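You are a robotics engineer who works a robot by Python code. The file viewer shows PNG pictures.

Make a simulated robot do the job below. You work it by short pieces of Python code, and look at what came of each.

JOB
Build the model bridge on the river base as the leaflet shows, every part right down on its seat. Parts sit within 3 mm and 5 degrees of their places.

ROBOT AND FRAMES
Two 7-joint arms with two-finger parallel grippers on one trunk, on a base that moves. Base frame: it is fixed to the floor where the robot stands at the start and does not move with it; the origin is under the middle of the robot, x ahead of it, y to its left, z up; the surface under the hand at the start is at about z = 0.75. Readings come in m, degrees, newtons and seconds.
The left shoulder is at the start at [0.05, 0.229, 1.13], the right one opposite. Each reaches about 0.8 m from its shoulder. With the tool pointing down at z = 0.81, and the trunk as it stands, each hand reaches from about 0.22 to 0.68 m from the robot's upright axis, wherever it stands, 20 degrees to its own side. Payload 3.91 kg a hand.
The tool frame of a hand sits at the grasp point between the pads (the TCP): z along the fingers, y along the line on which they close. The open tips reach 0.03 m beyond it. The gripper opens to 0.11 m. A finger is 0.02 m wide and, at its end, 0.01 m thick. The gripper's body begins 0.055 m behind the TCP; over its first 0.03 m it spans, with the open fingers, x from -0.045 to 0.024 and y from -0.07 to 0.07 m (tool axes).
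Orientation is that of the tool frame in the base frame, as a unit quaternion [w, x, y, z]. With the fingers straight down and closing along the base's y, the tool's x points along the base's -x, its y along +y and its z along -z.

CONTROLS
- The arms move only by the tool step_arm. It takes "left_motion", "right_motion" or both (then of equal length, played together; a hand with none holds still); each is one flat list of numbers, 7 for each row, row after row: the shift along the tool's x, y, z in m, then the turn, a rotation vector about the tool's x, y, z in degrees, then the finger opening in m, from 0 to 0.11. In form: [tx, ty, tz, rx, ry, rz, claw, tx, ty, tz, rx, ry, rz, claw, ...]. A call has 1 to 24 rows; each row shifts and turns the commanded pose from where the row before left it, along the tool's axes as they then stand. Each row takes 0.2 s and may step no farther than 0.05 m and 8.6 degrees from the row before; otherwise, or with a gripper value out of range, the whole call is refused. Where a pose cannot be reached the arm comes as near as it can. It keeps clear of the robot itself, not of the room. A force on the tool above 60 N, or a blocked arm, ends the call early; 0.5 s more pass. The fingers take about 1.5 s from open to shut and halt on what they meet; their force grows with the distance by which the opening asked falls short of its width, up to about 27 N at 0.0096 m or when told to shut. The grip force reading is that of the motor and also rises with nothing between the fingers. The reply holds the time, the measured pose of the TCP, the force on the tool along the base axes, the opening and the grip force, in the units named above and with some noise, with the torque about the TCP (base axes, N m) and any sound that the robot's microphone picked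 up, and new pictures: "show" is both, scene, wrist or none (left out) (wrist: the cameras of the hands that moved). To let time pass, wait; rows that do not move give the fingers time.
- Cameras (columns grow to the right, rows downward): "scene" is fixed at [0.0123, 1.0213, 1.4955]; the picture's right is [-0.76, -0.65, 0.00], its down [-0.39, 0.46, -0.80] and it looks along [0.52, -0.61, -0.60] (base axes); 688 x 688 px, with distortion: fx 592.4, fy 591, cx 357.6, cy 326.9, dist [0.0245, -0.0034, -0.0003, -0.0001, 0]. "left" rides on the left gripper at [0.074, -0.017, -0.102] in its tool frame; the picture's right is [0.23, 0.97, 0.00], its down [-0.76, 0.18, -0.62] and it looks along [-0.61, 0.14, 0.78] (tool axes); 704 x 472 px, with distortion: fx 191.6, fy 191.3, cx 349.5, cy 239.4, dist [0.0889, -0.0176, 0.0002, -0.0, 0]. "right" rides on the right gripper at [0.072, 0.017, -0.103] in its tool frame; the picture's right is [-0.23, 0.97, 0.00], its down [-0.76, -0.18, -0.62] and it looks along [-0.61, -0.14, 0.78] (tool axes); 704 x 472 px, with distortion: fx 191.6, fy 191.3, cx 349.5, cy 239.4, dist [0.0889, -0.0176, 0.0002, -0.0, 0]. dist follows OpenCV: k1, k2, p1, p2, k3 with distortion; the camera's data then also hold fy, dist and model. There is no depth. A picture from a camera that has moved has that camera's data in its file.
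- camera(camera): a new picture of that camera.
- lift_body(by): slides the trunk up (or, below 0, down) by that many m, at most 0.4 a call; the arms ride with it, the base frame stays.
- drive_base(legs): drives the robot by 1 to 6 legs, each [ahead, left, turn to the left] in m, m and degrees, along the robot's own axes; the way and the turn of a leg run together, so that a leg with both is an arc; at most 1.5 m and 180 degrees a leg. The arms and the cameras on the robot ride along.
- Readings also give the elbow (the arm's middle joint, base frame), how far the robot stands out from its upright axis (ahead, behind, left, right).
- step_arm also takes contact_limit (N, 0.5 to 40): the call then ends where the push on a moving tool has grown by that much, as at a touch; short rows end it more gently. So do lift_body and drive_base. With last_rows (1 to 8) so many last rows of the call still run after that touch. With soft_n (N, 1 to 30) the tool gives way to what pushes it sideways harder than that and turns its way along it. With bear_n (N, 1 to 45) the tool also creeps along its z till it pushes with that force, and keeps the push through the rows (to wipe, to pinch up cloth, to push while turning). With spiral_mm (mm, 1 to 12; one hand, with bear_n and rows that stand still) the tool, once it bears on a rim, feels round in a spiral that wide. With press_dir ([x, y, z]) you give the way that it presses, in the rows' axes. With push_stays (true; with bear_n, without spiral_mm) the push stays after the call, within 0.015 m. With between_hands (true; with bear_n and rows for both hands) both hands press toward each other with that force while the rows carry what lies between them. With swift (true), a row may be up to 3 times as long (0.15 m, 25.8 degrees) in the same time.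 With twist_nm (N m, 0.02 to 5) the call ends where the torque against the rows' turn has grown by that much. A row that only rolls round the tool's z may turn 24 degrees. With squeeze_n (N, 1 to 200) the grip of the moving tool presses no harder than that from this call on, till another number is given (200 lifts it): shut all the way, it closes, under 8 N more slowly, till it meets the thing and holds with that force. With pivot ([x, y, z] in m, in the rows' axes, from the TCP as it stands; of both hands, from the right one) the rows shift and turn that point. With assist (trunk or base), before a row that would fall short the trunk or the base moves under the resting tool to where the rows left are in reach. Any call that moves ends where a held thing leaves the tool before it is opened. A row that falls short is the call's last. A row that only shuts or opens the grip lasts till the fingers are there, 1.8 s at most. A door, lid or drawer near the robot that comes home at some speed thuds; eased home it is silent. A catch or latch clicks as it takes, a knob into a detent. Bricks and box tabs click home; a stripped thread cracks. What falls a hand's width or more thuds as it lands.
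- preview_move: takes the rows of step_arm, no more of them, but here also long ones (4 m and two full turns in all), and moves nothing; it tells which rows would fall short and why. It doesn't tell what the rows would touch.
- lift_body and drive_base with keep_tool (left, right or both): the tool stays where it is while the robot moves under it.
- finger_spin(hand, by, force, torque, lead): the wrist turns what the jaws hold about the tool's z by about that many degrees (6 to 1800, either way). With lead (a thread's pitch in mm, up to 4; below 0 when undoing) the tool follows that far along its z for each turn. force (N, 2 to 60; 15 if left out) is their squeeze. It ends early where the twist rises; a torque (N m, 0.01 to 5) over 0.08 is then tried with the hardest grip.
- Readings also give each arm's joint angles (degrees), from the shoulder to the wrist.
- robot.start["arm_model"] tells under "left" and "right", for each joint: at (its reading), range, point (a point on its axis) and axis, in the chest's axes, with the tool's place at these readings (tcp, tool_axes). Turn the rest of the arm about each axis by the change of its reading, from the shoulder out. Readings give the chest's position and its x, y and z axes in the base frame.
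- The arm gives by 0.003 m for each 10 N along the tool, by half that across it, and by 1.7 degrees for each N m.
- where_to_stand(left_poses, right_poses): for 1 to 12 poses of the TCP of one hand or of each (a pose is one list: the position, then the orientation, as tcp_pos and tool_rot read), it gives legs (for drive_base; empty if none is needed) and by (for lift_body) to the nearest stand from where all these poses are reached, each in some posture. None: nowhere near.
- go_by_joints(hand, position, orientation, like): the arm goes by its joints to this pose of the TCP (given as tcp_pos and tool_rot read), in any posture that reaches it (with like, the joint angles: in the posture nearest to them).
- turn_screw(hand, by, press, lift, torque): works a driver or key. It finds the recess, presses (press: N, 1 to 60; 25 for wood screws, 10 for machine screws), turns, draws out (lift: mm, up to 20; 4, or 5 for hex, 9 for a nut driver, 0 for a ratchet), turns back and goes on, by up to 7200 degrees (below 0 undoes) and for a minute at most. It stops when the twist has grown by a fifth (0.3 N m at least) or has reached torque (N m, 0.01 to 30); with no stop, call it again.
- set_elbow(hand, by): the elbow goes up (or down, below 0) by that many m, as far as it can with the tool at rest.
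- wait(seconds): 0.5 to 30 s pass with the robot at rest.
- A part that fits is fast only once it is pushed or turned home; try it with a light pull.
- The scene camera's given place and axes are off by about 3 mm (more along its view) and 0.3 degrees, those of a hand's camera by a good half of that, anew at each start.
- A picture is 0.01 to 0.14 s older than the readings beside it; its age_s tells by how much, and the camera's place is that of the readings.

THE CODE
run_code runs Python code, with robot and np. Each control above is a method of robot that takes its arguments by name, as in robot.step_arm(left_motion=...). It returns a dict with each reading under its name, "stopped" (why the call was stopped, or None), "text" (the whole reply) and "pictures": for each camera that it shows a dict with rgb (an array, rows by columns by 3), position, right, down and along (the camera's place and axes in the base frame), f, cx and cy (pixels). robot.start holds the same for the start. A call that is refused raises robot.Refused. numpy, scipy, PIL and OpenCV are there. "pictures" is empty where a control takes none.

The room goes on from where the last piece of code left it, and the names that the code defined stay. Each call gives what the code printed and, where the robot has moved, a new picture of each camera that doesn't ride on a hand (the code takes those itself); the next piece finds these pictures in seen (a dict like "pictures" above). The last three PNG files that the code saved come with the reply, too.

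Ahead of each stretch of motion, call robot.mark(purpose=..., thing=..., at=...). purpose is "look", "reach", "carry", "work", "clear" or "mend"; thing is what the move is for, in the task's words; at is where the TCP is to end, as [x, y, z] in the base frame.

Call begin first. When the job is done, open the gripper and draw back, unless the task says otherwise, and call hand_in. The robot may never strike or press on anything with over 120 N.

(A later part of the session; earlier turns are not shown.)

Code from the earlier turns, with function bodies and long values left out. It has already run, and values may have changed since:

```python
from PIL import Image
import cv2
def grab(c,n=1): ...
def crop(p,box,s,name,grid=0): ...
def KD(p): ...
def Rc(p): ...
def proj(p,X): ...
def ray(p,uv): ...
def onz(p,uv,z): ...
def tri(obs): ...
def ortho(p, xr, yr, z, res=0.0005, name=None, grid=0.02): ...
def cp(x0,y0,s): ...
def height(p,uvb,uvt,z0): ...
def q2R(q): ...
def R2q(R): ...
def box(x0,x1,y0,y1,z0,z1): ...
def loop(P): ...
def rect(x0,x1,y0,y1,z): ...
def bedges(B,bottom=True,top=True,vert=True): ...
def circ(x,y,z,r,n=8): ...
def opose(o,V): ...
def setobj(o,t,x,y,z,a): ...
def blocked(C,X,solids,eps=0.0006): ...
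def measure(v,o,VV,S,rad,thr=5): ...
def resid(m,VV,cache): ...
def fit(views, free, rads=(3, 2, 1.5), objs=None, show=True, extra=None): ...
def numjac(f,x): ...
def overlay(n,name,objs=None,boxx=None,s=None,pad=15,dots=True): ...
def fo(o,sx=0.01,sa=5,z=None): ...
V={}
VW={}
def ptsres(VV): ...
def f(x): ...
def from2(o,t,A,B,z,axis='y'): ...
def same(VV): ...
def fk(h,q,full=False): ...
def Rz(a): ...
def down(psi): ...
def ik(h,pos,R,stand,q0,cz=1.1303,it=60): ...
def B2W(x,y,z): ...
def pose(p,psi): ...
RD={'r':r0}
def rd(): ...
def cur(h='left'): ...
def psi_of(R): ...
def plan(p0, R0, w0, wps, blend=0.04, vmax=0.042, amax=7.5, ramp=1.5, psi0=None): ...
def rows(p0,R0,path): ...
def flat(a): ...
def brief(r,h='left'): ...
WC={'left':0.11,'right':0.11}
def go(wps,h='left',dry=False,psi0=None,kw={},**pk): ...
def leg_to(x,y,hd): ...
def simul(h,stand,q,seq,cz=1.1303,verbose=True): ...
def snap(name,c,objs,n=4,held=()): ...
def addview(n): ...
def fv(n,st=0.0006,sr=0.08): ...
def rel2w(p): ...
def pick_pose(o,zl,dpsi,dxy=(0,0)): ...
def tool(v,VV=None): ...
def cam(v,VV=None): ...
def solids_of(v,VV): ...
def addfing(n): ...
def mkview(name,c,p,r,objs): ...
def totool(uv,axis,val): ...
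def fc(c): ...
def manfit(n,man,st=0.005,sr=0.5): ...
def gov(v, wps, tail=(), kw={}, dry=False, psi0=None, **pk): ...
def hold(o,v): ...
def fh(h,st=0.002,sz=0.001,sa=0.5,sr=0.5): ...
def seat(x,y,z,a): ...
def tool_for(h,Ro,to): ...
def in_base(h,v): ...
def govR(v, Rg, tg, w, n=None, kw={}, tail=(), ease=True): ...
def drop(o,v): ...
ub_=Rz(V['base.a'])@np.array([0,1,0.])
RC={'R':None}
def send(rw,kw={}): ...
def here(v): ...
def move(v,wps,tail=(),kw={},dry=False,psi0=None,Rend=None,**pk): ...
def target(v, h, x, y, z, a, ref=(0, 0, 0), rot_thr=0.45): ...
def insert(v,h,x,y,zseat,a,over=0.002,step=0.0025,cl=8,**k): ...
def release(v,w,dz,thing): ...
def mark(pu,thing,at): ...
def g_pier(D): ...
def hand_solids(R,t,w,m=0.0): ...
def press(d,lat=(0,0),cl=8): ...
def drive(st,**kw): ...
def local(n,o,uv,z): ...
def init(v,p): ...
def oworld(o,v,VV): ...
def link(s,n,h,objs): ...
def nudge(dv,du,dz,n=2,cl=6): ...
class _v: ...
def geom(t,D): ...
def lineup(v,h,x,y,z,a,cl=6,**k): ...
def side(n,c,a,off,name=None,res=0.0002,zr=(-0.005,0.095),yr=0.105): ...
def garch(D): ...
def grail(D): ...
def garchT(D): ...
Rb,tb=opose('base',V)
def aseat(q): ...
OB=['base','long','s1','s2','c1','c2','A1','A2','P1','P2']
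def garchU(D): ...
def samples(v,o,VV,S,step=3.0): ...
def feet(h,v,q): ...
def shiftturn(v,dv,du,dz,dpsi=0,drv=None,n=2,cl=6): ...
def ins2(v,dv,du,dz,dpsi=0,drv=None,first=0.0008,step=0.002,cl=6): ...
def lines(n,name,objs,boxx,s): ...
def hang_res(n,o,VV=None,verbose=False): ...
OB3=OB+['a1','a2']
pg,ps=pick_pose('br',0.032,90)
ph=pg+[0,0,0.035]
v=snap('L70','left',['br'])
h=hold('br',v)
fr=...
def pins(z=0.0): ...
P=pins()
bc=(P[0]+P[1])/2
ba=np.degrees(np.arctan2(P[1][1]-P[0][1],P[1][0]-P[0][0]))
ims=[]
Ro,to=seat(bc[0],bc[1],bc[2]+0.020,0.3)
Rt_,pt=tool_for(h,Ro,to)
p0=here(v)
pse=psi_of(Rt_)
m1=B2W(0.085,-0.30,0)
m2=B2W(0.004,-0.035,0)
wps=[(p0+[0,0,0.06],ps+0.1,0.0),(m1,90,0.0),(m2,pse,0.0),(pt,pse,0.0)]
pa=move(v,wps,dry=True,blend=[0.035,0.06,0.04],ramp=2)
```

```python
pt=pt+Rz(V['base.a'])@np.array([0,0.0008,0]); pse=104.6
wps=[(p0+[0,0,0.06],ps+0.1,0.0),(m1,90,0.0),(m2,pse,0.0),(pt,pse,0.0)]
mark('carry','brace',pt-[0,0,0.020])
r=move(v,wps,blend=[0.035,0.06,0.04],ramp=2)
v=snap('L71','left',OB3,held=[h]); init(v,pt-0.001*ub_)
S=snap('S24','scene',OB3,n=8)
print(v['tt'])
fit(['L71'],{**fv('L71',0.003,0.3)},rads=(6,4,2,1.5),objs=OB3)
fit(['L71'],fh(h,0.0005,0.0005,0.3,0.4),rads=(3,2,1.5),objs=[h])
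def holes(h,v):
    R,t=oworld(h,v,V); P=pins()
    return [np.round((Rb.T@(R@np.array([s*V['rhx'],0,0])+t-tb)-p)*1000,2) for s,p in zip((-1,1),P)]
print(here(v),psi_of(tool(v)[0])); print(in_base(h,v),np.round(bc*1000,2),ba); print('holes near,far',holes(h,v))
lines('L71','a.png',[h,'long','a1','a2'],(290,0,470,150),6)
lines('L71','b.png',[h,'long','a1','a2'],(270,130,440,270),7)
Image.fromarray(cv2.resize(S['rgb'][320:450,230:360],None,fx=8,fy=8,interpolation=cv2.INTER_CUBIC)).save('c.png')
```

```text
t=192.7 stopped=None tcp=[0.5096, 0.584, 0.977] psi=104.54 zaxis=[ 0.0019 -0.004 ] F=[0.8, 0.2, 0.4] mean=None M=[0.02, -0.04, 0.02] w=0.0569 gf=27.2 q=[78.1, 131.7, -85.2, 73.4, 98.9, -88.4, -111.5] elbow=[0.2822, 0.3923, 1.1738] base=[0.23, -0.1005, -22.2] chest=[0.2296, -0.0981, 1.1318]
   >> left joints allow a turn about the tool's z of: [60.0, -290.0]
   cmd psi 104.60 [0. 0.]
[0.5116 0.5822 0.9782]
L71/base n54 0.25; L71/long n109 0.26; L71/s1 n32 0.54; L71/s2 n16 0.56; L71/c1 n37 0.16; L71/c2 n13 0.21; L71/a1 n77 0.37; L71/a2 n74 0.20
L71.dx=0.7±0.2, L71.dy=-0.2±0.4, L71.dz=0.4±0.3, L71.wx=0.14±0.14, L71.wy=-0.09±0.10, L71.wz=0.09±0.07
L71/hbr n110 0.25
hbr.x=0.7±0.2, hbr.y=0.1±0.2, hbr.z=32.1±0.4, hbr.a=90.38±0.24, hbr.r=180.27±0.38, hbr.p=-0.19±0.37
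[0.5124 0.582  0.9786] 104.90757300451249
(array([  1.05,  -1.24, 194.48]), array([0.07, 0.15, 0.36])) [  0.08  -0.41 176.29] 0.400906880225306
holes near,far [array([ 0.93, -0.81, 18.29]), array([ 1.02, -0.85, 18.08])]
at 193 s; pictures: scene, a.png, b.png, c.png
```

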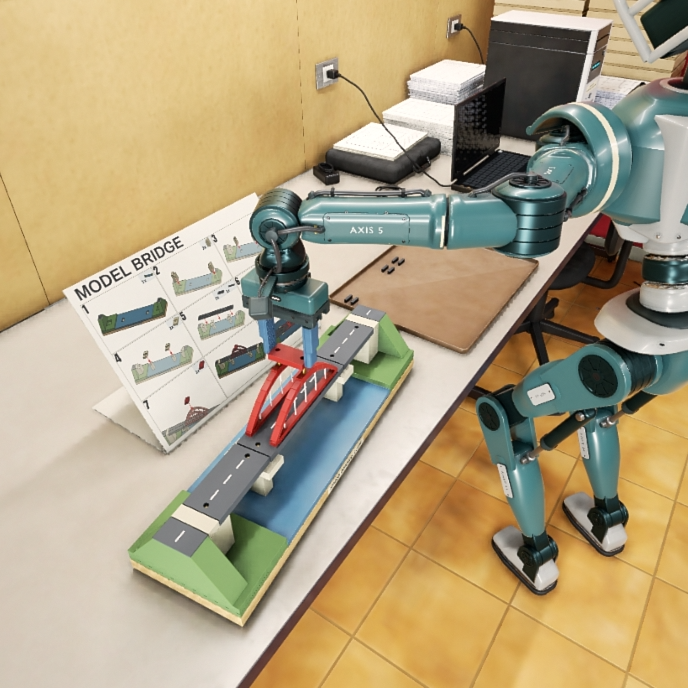

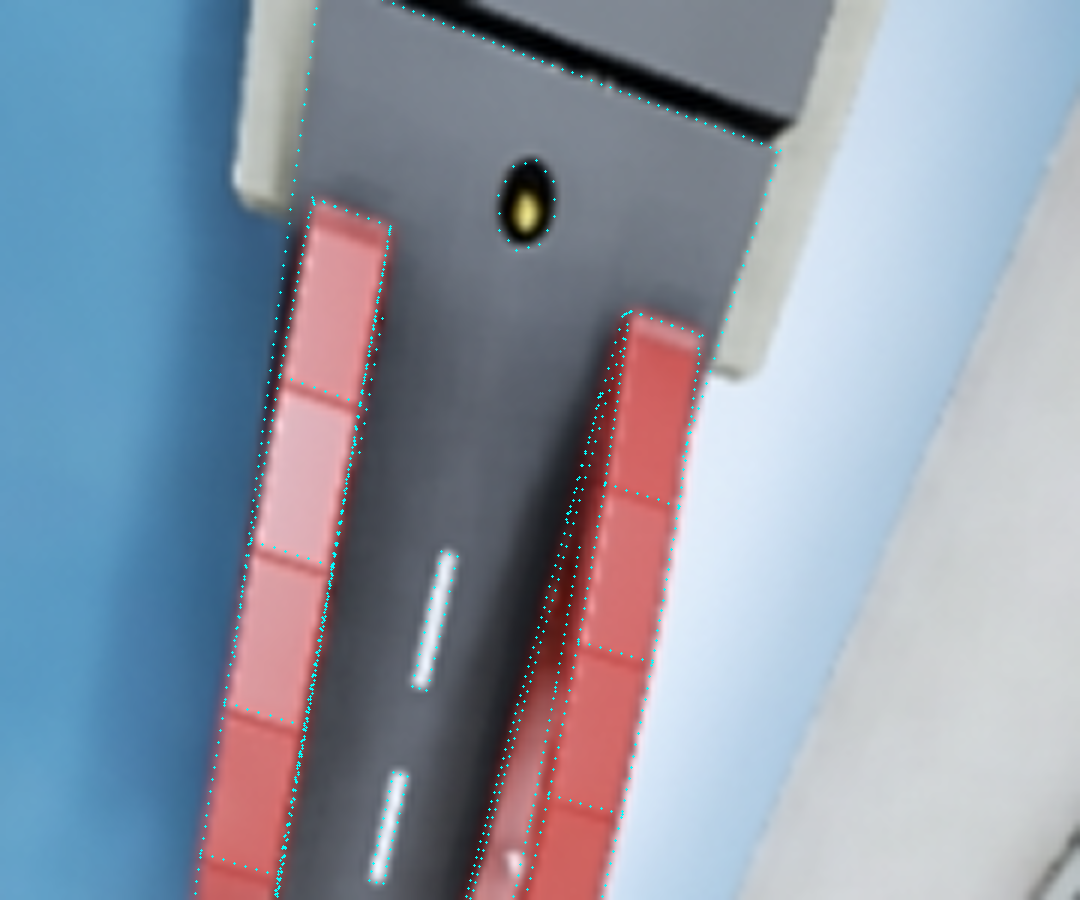

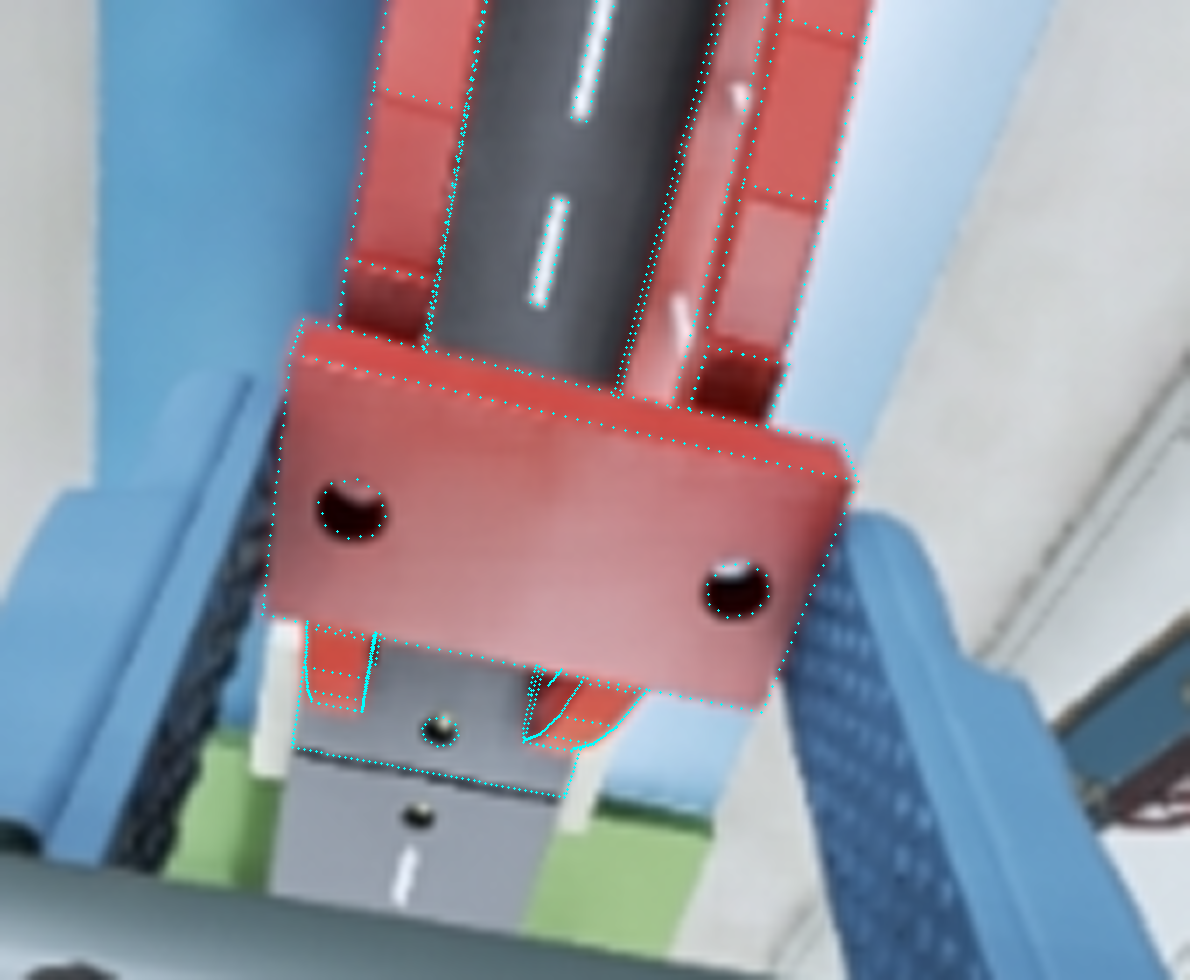

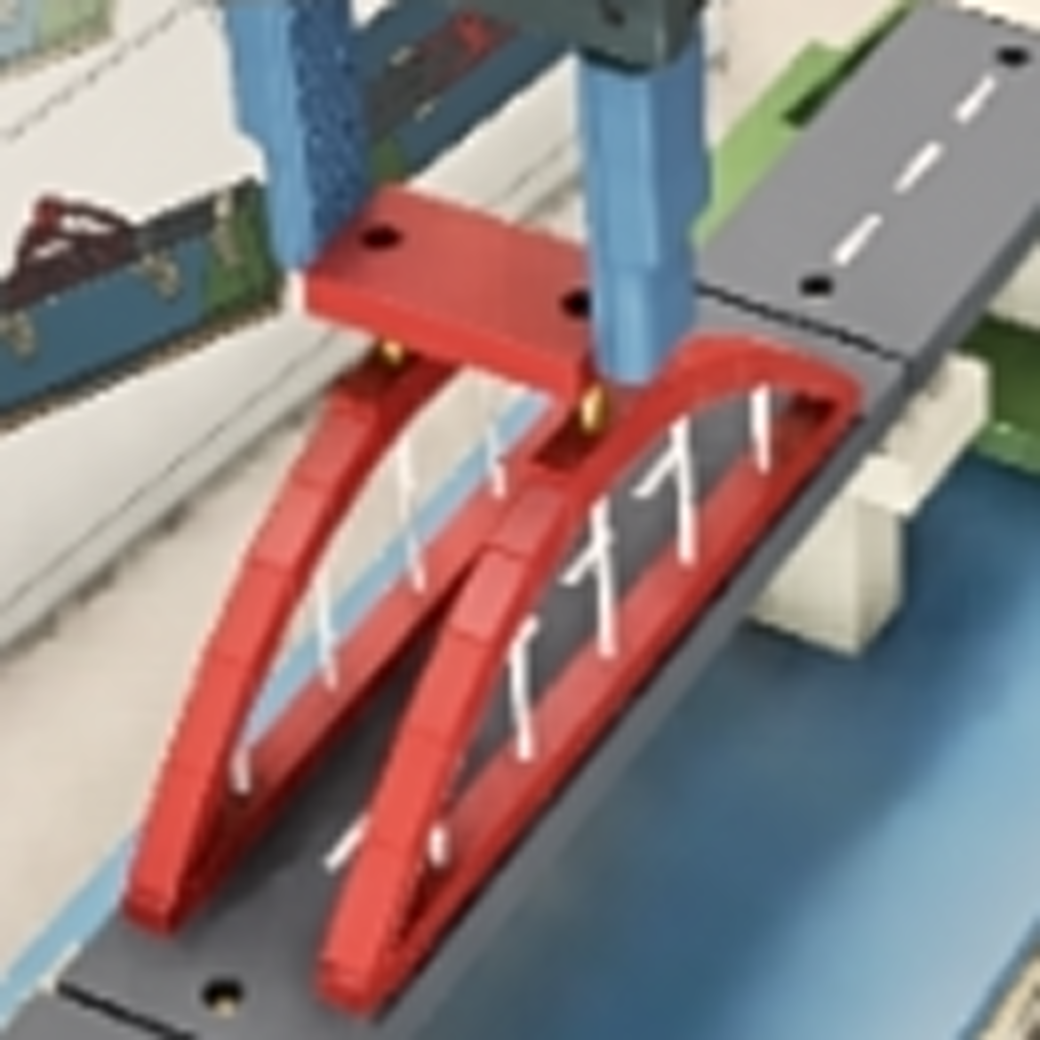

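```python
r=ins2(v,-0.0008,0.0006,0.0200,0.0,first=0.002,step=0.0024)
v=snap('L72','left',OB3,held=[h]); init(v,np.array(RD['tg'])+[0,0,0.002])
S=snap('S25','scene',OB3,n=8)
print(v['tt'],RD['tg'])
fit(['L72'],{**fv('L72',0.003,0.3)},rads=(6,4,2,1.5),objs=OB3)
fit(['L72'],fh(h,0.0005,0.0005,0.3,0.4),rads=(3,2,1.5),objs=[h])
print(here(v),psi_of(tool(v)[0])); print(in_base(h,v),np.round(bc*1000,2),ba); print('holes near,far',holes(h,v))
lines('L72','a.png',[h,'long','a1','a2'],(290,0,470,150),6)
lines('L72','b.png',[h],(270,130,440,270),7)
Image.fromarray(cv2.resize(S['rgb'][320:450,230:360],None,fx=8,fy=8,interpolation=cv2.INTER_CUBIC)).save('c.png')
```

```text
t=195.0 stopped=None tcp=[0.5103, 0.5843, 0.9595] psi=104.70 zaxis=[ 0.0032 -0.0024] F=[-0.4, 0.1, 5.3] mean=[-0.15, -0.07, 4.54] M=[-0.02, -0.02, 0.01] w=0.0569 gf=26.3 q=[79.7, 131.8, -88.3, 73.8, 98.5, -86.1, -111.5] elbow=[0.2776, 0.3943, 1.1675] base=[0.23, -0.1005, -22.2] chest=[0.2294, -0.0985, 1.1319]
   >> left joints allow a turn about the tool's z of: [60.0, -290.0]
   cmd psi 104.60 [0. 0.]
[0.5094 0.5842 0.9609] [0.5114 0.5824 0.9586]
L72/base n47 0.25; L72/long n96 0.18; L72/s1 n26 0.41; L72/s2 n1 0.23; L72/c1 n38 0.16; L72/c2 n9 0.24; L72/a1 n83 0.46; L72/a2 n74 0.23
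L72.dx=1.5±0.2, L72.dy=-2.2±0.3, L72.dz=0.6±0.3, L72.wx=0.20±0.15, L72.wy=-0.02±0.10, L72.wz=0.22±0.07
L72/hbr n108 0.27
hbr.x=0.8±0.2, hbr.y=0.0±0.2, hbr.z=32.0±0.4, hbr.a=90.44±0.25, hbr.r=180.28±0.38, hbr.p=-0.17±0.37
[0.5109 0.5821 0.9615] 104.99021978056321
(array([ -0.25,  -0.66, 177.42]), array([ 0.29, -0.05,  0.38])) [  0.08  -0.41 176.29] 0.400906880225306
holes near,far [array([-0.37, -0.25,  1.16]), array([-0.28, -0.26,  1.1 ])]
at 195 s; pictures: scene, a.png, b.png, c.png
```

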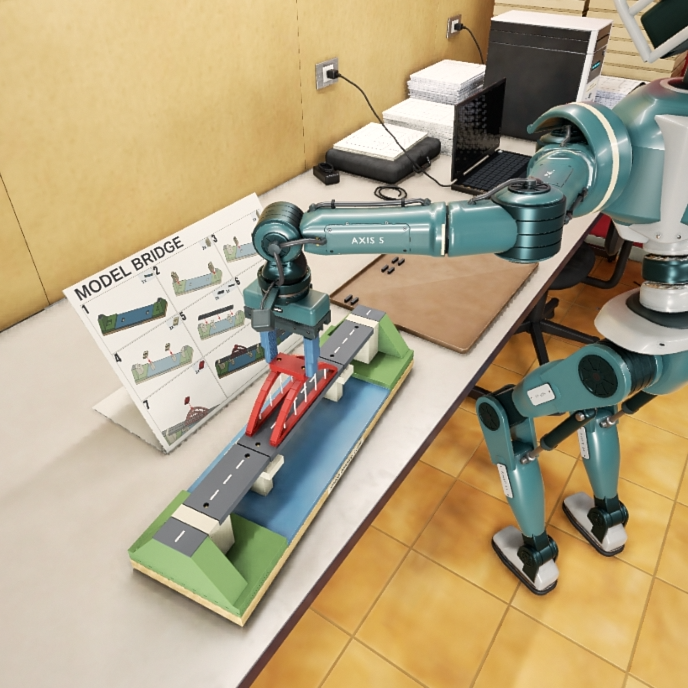

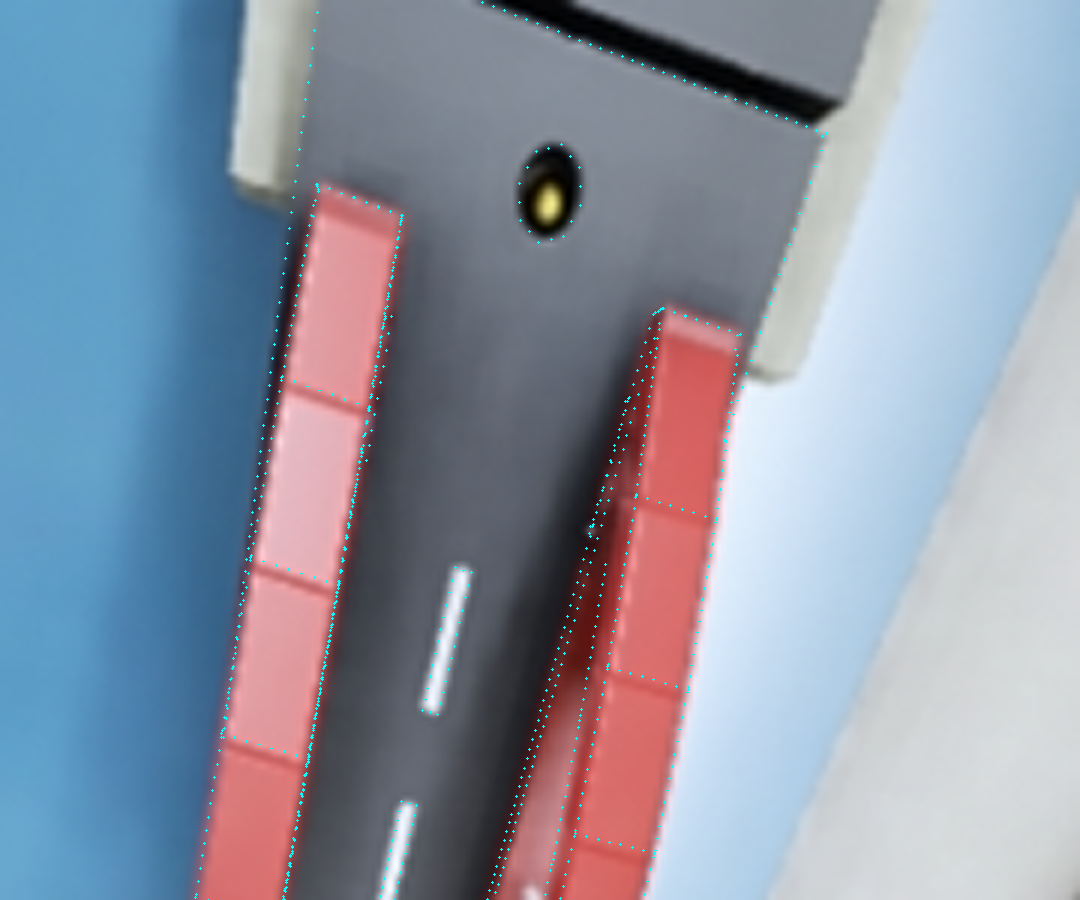

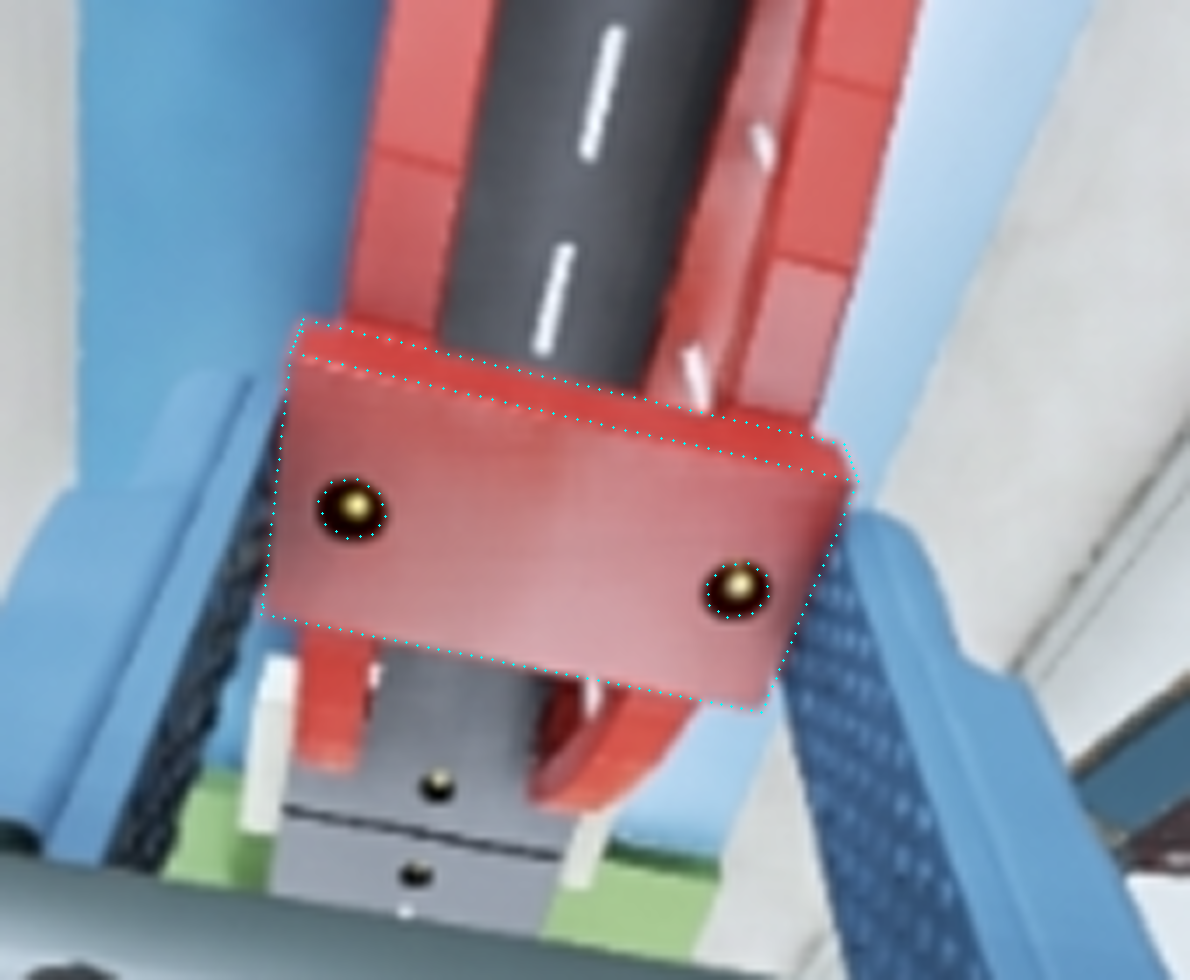

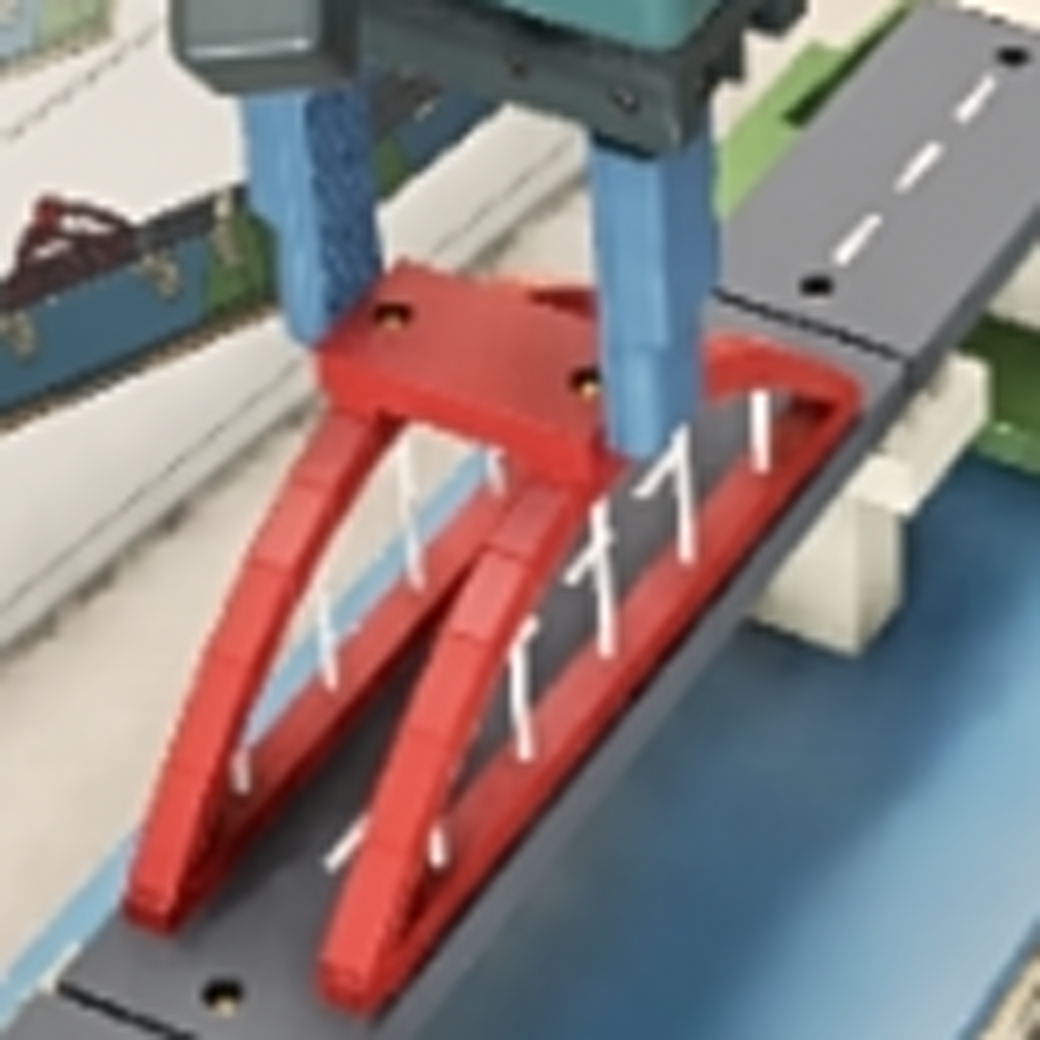

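```python
drop('br',v); p0=here(v)
pe=B2W(-0.17,-0.03,0); pe[2]=1.04
R0=RC['R']; WC['left']=0.085
wps=[(p0+[0,0,0.075],104.6,0.085),(pe,104.6,0.085)]
pa=plan(p0,R0,0.085,wps,psi0=104.6,blend=0.035,ramp=2)
rw=rows(p0,R0,[(p0,R0,0.085)]+pa)
print(robot.preview_move(left_motion=flat(rw))['text'])
for p,R,w in pa: print(np.round(Rb.T@(p-tb),3))
```

```text
left hand would fall short: row 7, 8, 9 (row 7: joint 2, 6 at its end (1 is at the shoulder); short by 0.022 m and 0.0 degrees; another posture of the arm reaches the last pose; with assist the robot looks for a place from which the rows are in reach)
[-0.    -0.001  0.219]
[-0.    -0.001  0.248]
[-0.017 -0.004  0.281]
[-0.055 -0.011  0.286]
[-0.093 -0.017  0.286]
[-0.132 -0.024  0.287]
[-0.16  -0.028  0.288]
[-0.17  -0.03   0.288]
at 195 s; pictures: scene
```

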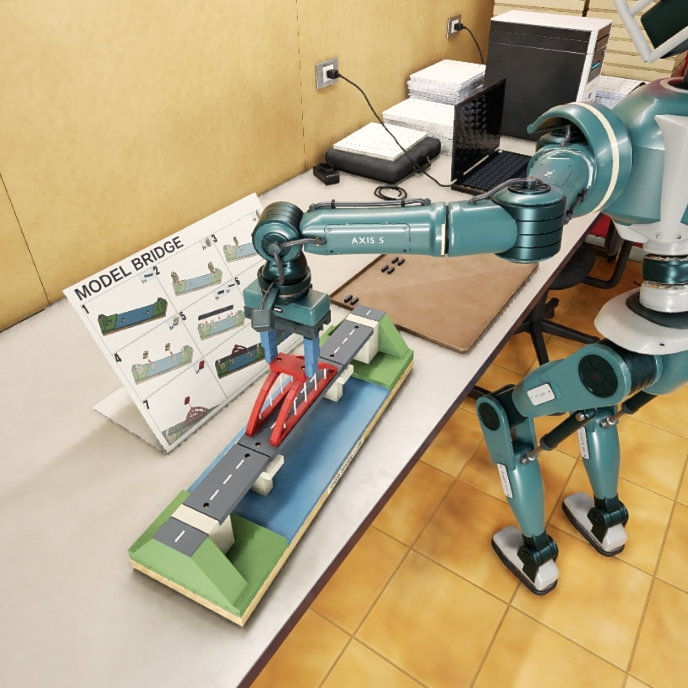

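```python
for vv,uu,zz in ((-0.06,-0.12,1.04),(-0.04,-0.12,1.04),(-0.02,-0.12,1.04)):
    pe=B2W(vv,uu,0); pe[2]=zz
    wps=[(p0+[0,0,0.07],104.6,0.085),(pe,104.6,0.085)]
    pa=plan(p0,R0,0.085,wps,psi0=104.6,blend=0.035,ramp=2)
    rw=rows(p0,R0,[(p0,R0,0.085)]+pa)
    tx=robot.preview_move(left_motion=flat(rw))['text']; print(vv,uu,zz,tx)
    if tx.startswith('every row'): break
for p,R,w in pa: print(np.round(Rb.T@(p-tb),3))
```

```text
-0.06 -0.12 1.04 every row is in reach
[-0.    -0.001  0.219]
[-0.    -0.001  0.248]
[-0.009 -0.018  0.278]
[-0.026 -0.052  0.283]
[-0.043 -0.086  0.286]
[-0.056 -0.111  0.287]
[-0.06  -0.12   0.288]
at 195 s; pictures: scene
```

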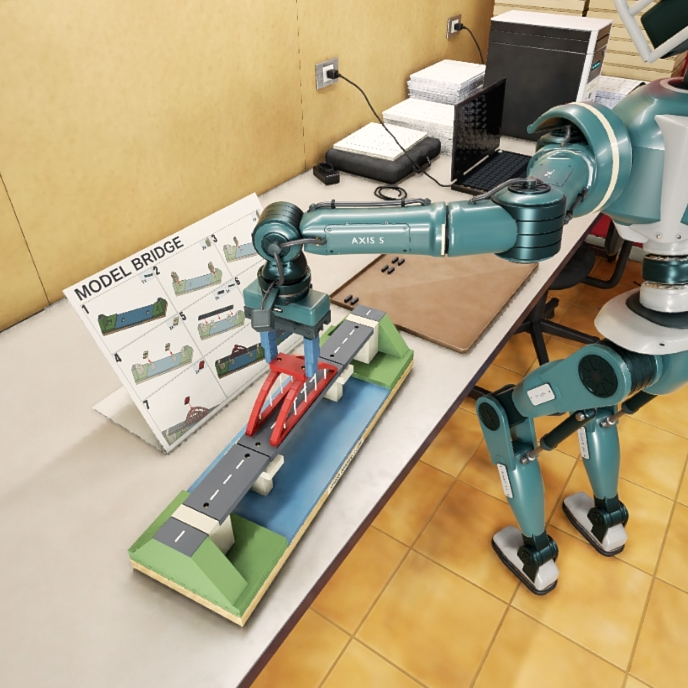

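```python
mark('clear','brace',pe)
r=send(rw)
ALL=OB3+['br']
v=snap('L73','left',ALL,n=8); init(v,pe-[0,0,0.0015])
S=snap('S26','scene',ALL,n=12)
print(v['tt'],pe)
fit(['L73'],{**fv('L73',0.003,0.3)},rads=(6,4,2,1.5),objs=OB)
Image.fromarray(cv2.resize(v['rgb'],None,fx=2,fy=2,interpolation=cv2.INTER_CUBIC)).save('a.png')
Image.fromarray(cv2.resize(S['rgb'][290:640,110:430],None,fx=3.5,fy=3.5,interpolation=cv2.INTER_CUBIC)).save('b.png')
overlay('L73','c.png',['long','a1','a2','br','s2','c2'])
```

```text
t=198.1 stopped=None tcp=[0.4811, 0.4556, 1.0367] psi=104.70 zaxis=[0.0056 0.0007] F=[0.1, -0.2, 0.3] mean=None M=[0.0, -0.04, 0.01] w=0.0848 gf=0.1 q=[85.1, 146.8, -72.9, 108.4, 98.5, -102.0, -90.3] elbow=[0.2029, 0.3592, 1.1622] base=[0.23, -0.1005, -22.2] chest=[0.2295, -0.0981, 1.1322]
   >> left joints allow a turn about the tool's z of: [80.0, -260.0]
   cmd psi 104.60 [0. 0.]
[0.4814 0.4546 1.0366] [0.4822 0.4525 1.04  ]
L73/base n139 0.23; L73/long n89 0.23; L73/s2 n119 0.25; L73/c2 n30 0.28; L73/A1 n29 0.19
L73.dx=0.4±0.6, L73.dy=-1.4±0.6, L73.dz=0.1±0.6, L73.wx=-0.11±0.18, L73.wy=-0.24±0.16, L73.wz=0.04±0.08
c.png box (336, 0, 541, 242) s 4
at 198 s; pictures: scene, a.png, b.png, c.png
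```

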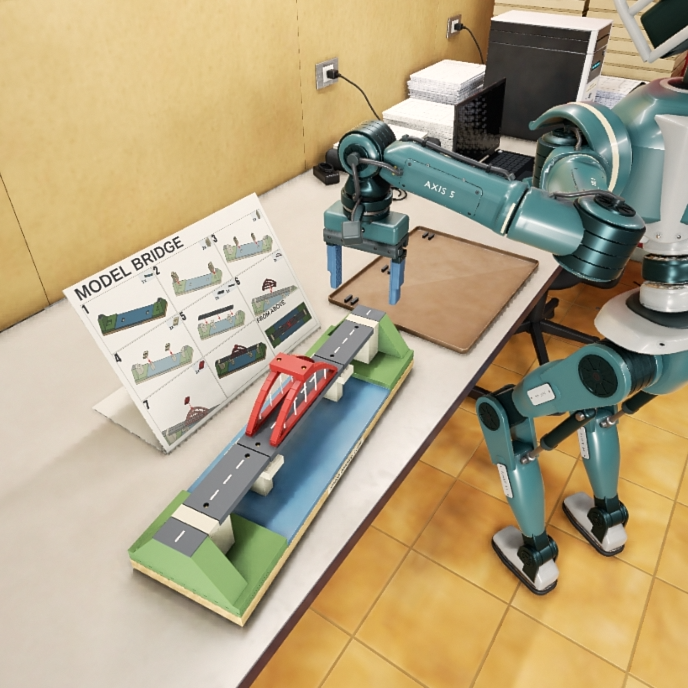

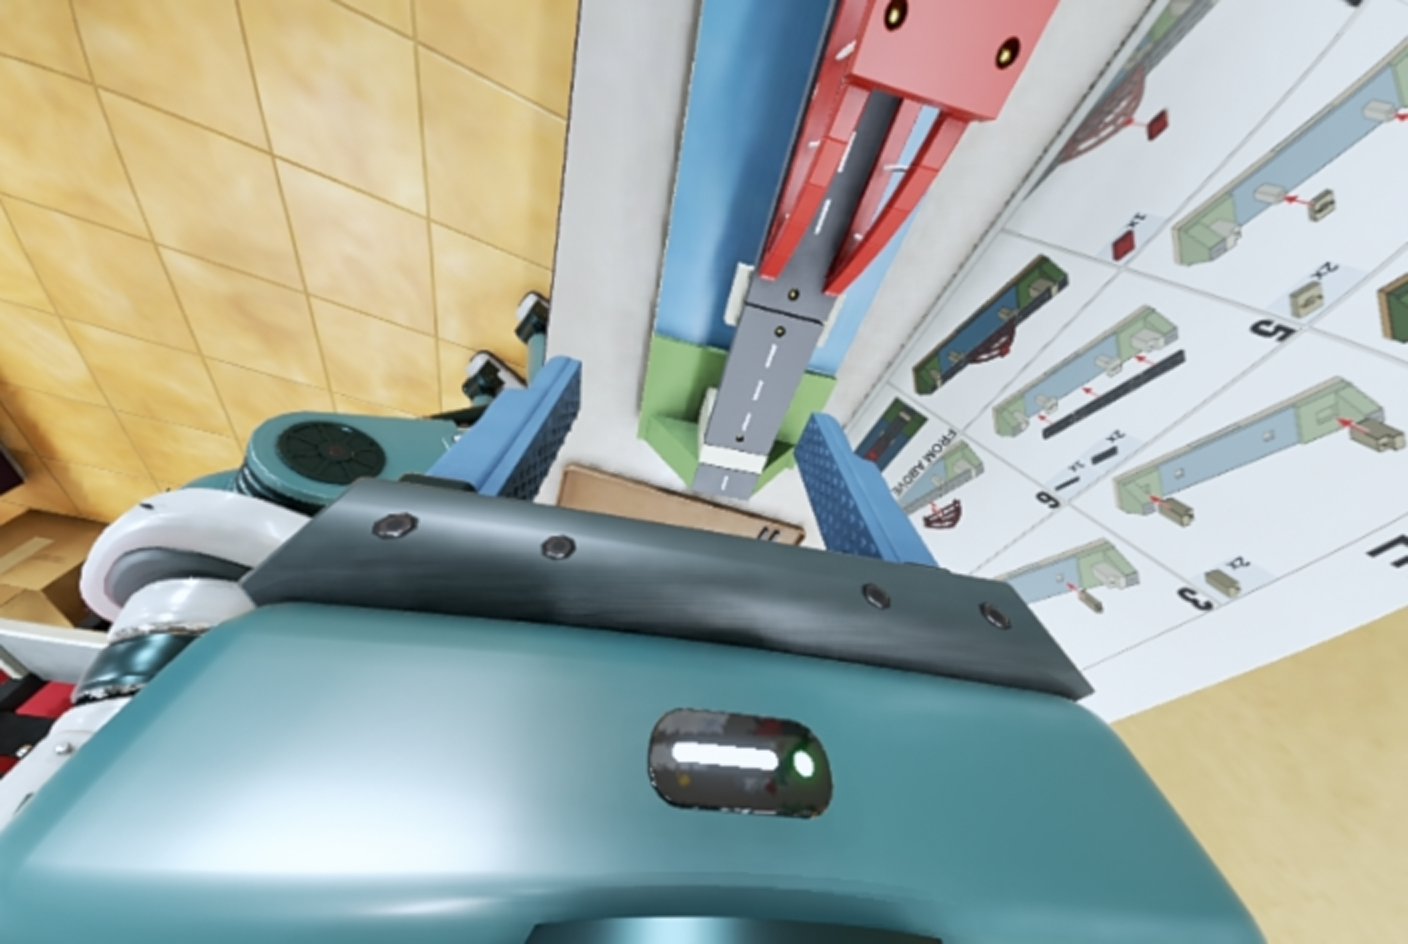

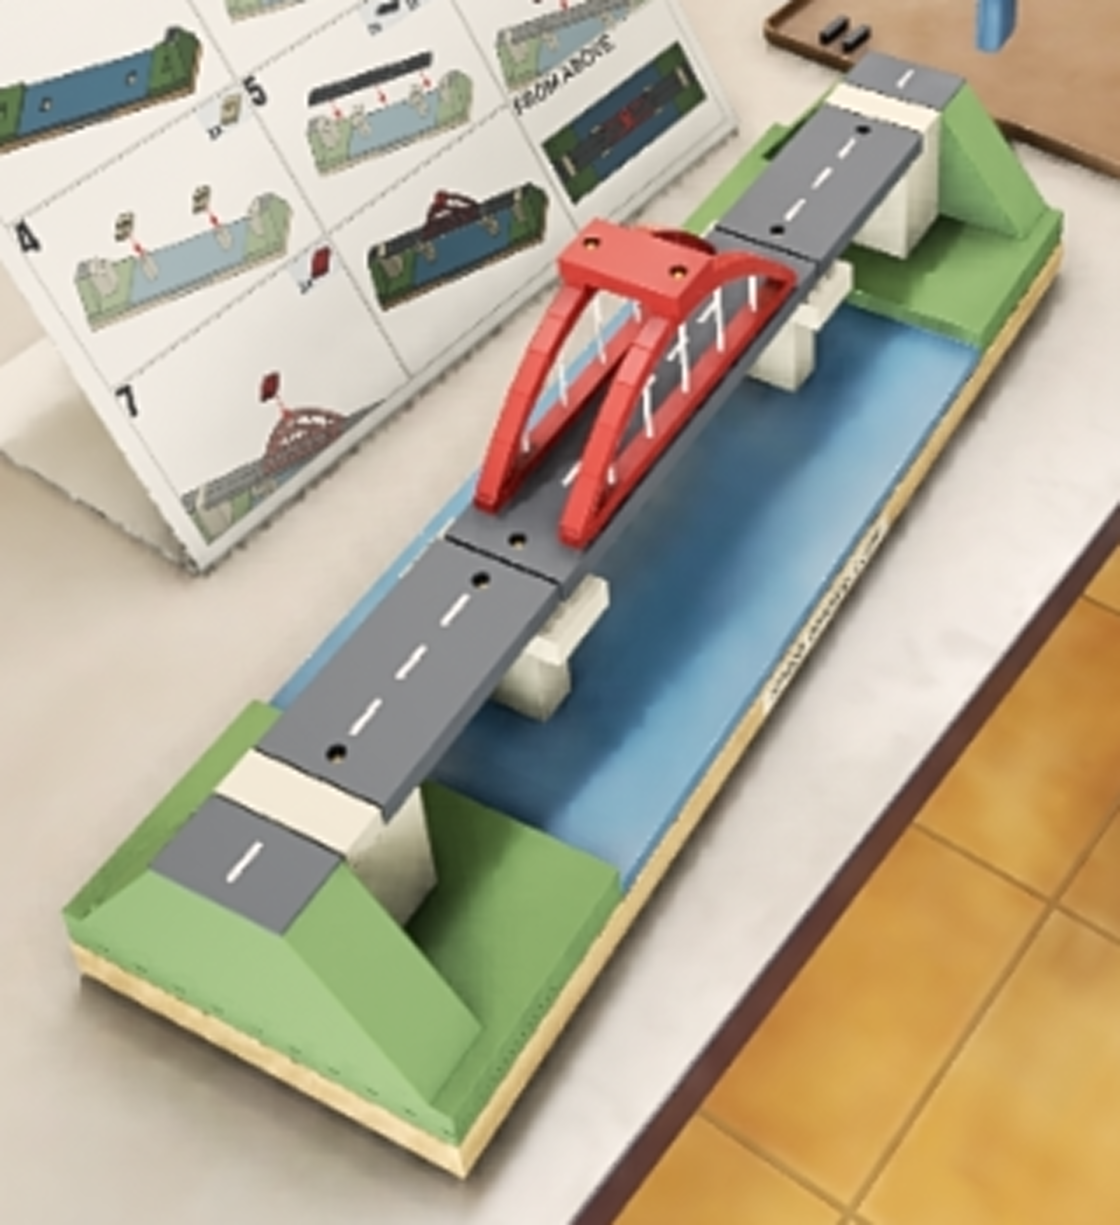

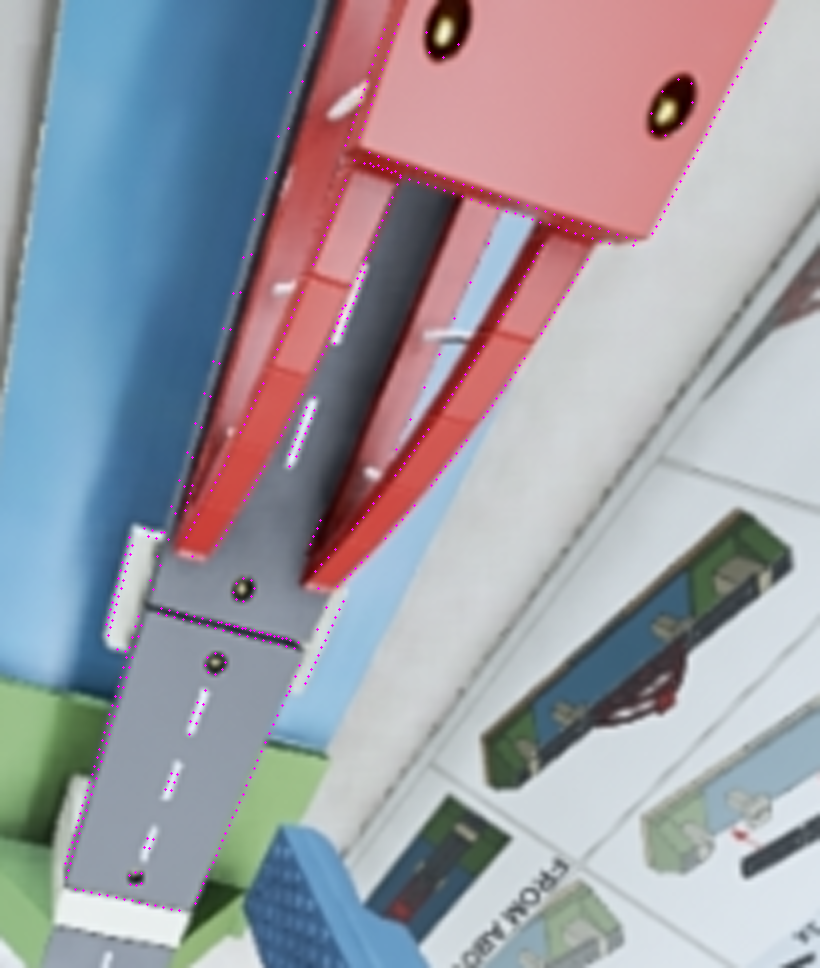

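```python
fr={**fv('L73',0.002,0.3)}
for o in ('s1','s2','long','a1','a2','br'):
    fr.update(fo(o,0.001,0.5,0.001)); fr[o+'.r']=0.5; fr[o+'.p']=0.5
fit(['L73','S26'],fr,rads=(2,1.5),show=False)
for o in ALL[1:]: print(o,*in_base(o,v))
a=VW['S0']['rgb']; b=S['rgb']
Image.fromarray(np.concatenate([a,b],1)).save('a.png')
print(rd()['right_width'],rd()['right_tcp_pos'])
```

```text
long [ 0.37 -0.49 98.82] [0.53 0.1  0.31]
s1 [  0.48 167.21  99.54] [-0.24  0.15  0.12]
s2 [  -0.15 -167.71   99.65] [-0.55 -0.03 -0.36]
c1 [  0.21 109.09  85.28] [   0.      0.   -179.99]
c2 [   0.83 -110.61   84.81] [0.   0.   0.07]
A1 [  -0.23 -224.27   30.76] [0.   0.   0.34]
A2 [ -0.05 224.04  30.94] [   0.      0.   -179.48]
P1 [  -0.05 -109.26   20.8 ] [  -0.03    0.03 -179.92]
P2 [  0.28 109.76  21.61] [  -0.08    0.08 -179.93]
a1 [-20.93  -0.39 101.22] [0.11 0.36 0.15]
a2 [ 20.84  -0.18 101.27] [0.1  0.47 0.61]
br [ -0.19  -0.43 177.26] [-0.18  0.26  0.58]
0.1101 [0.3366, -0.5498, 1.039]
at 198 s; pictures: a.png
```

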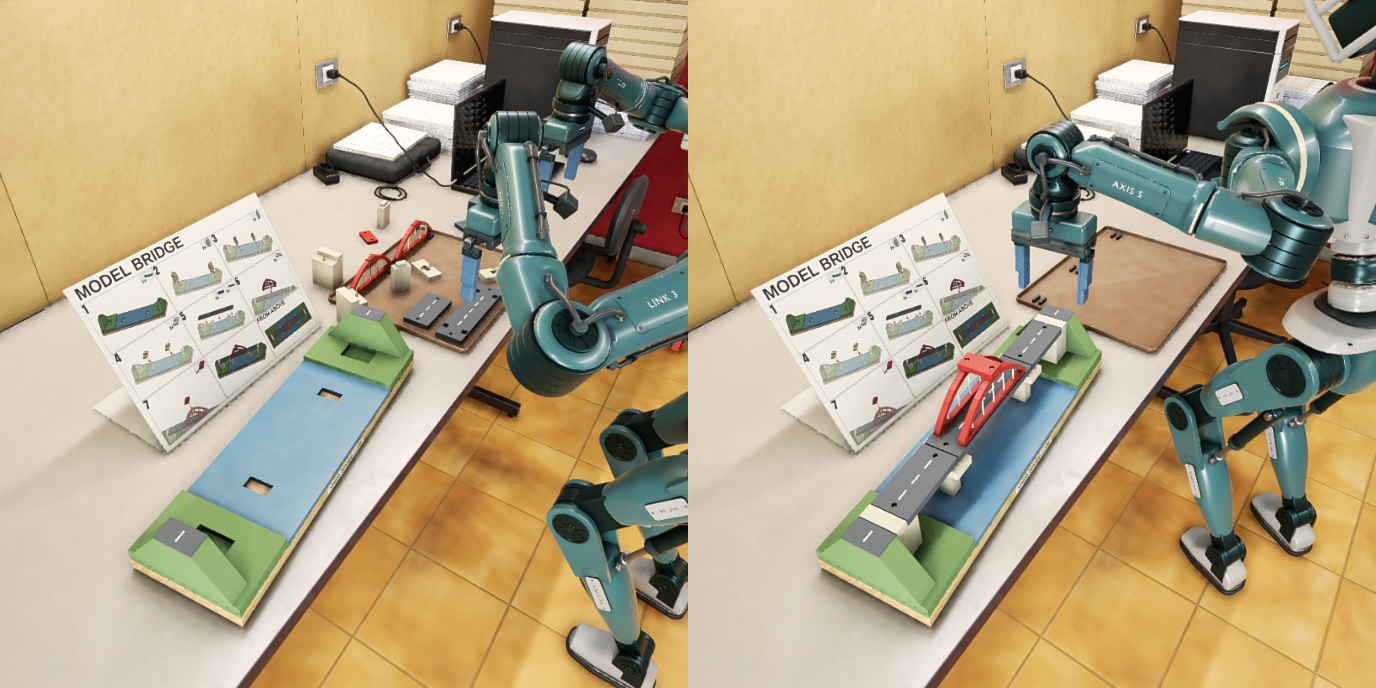

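Request:
hand_in()

```text
Handed in.
```

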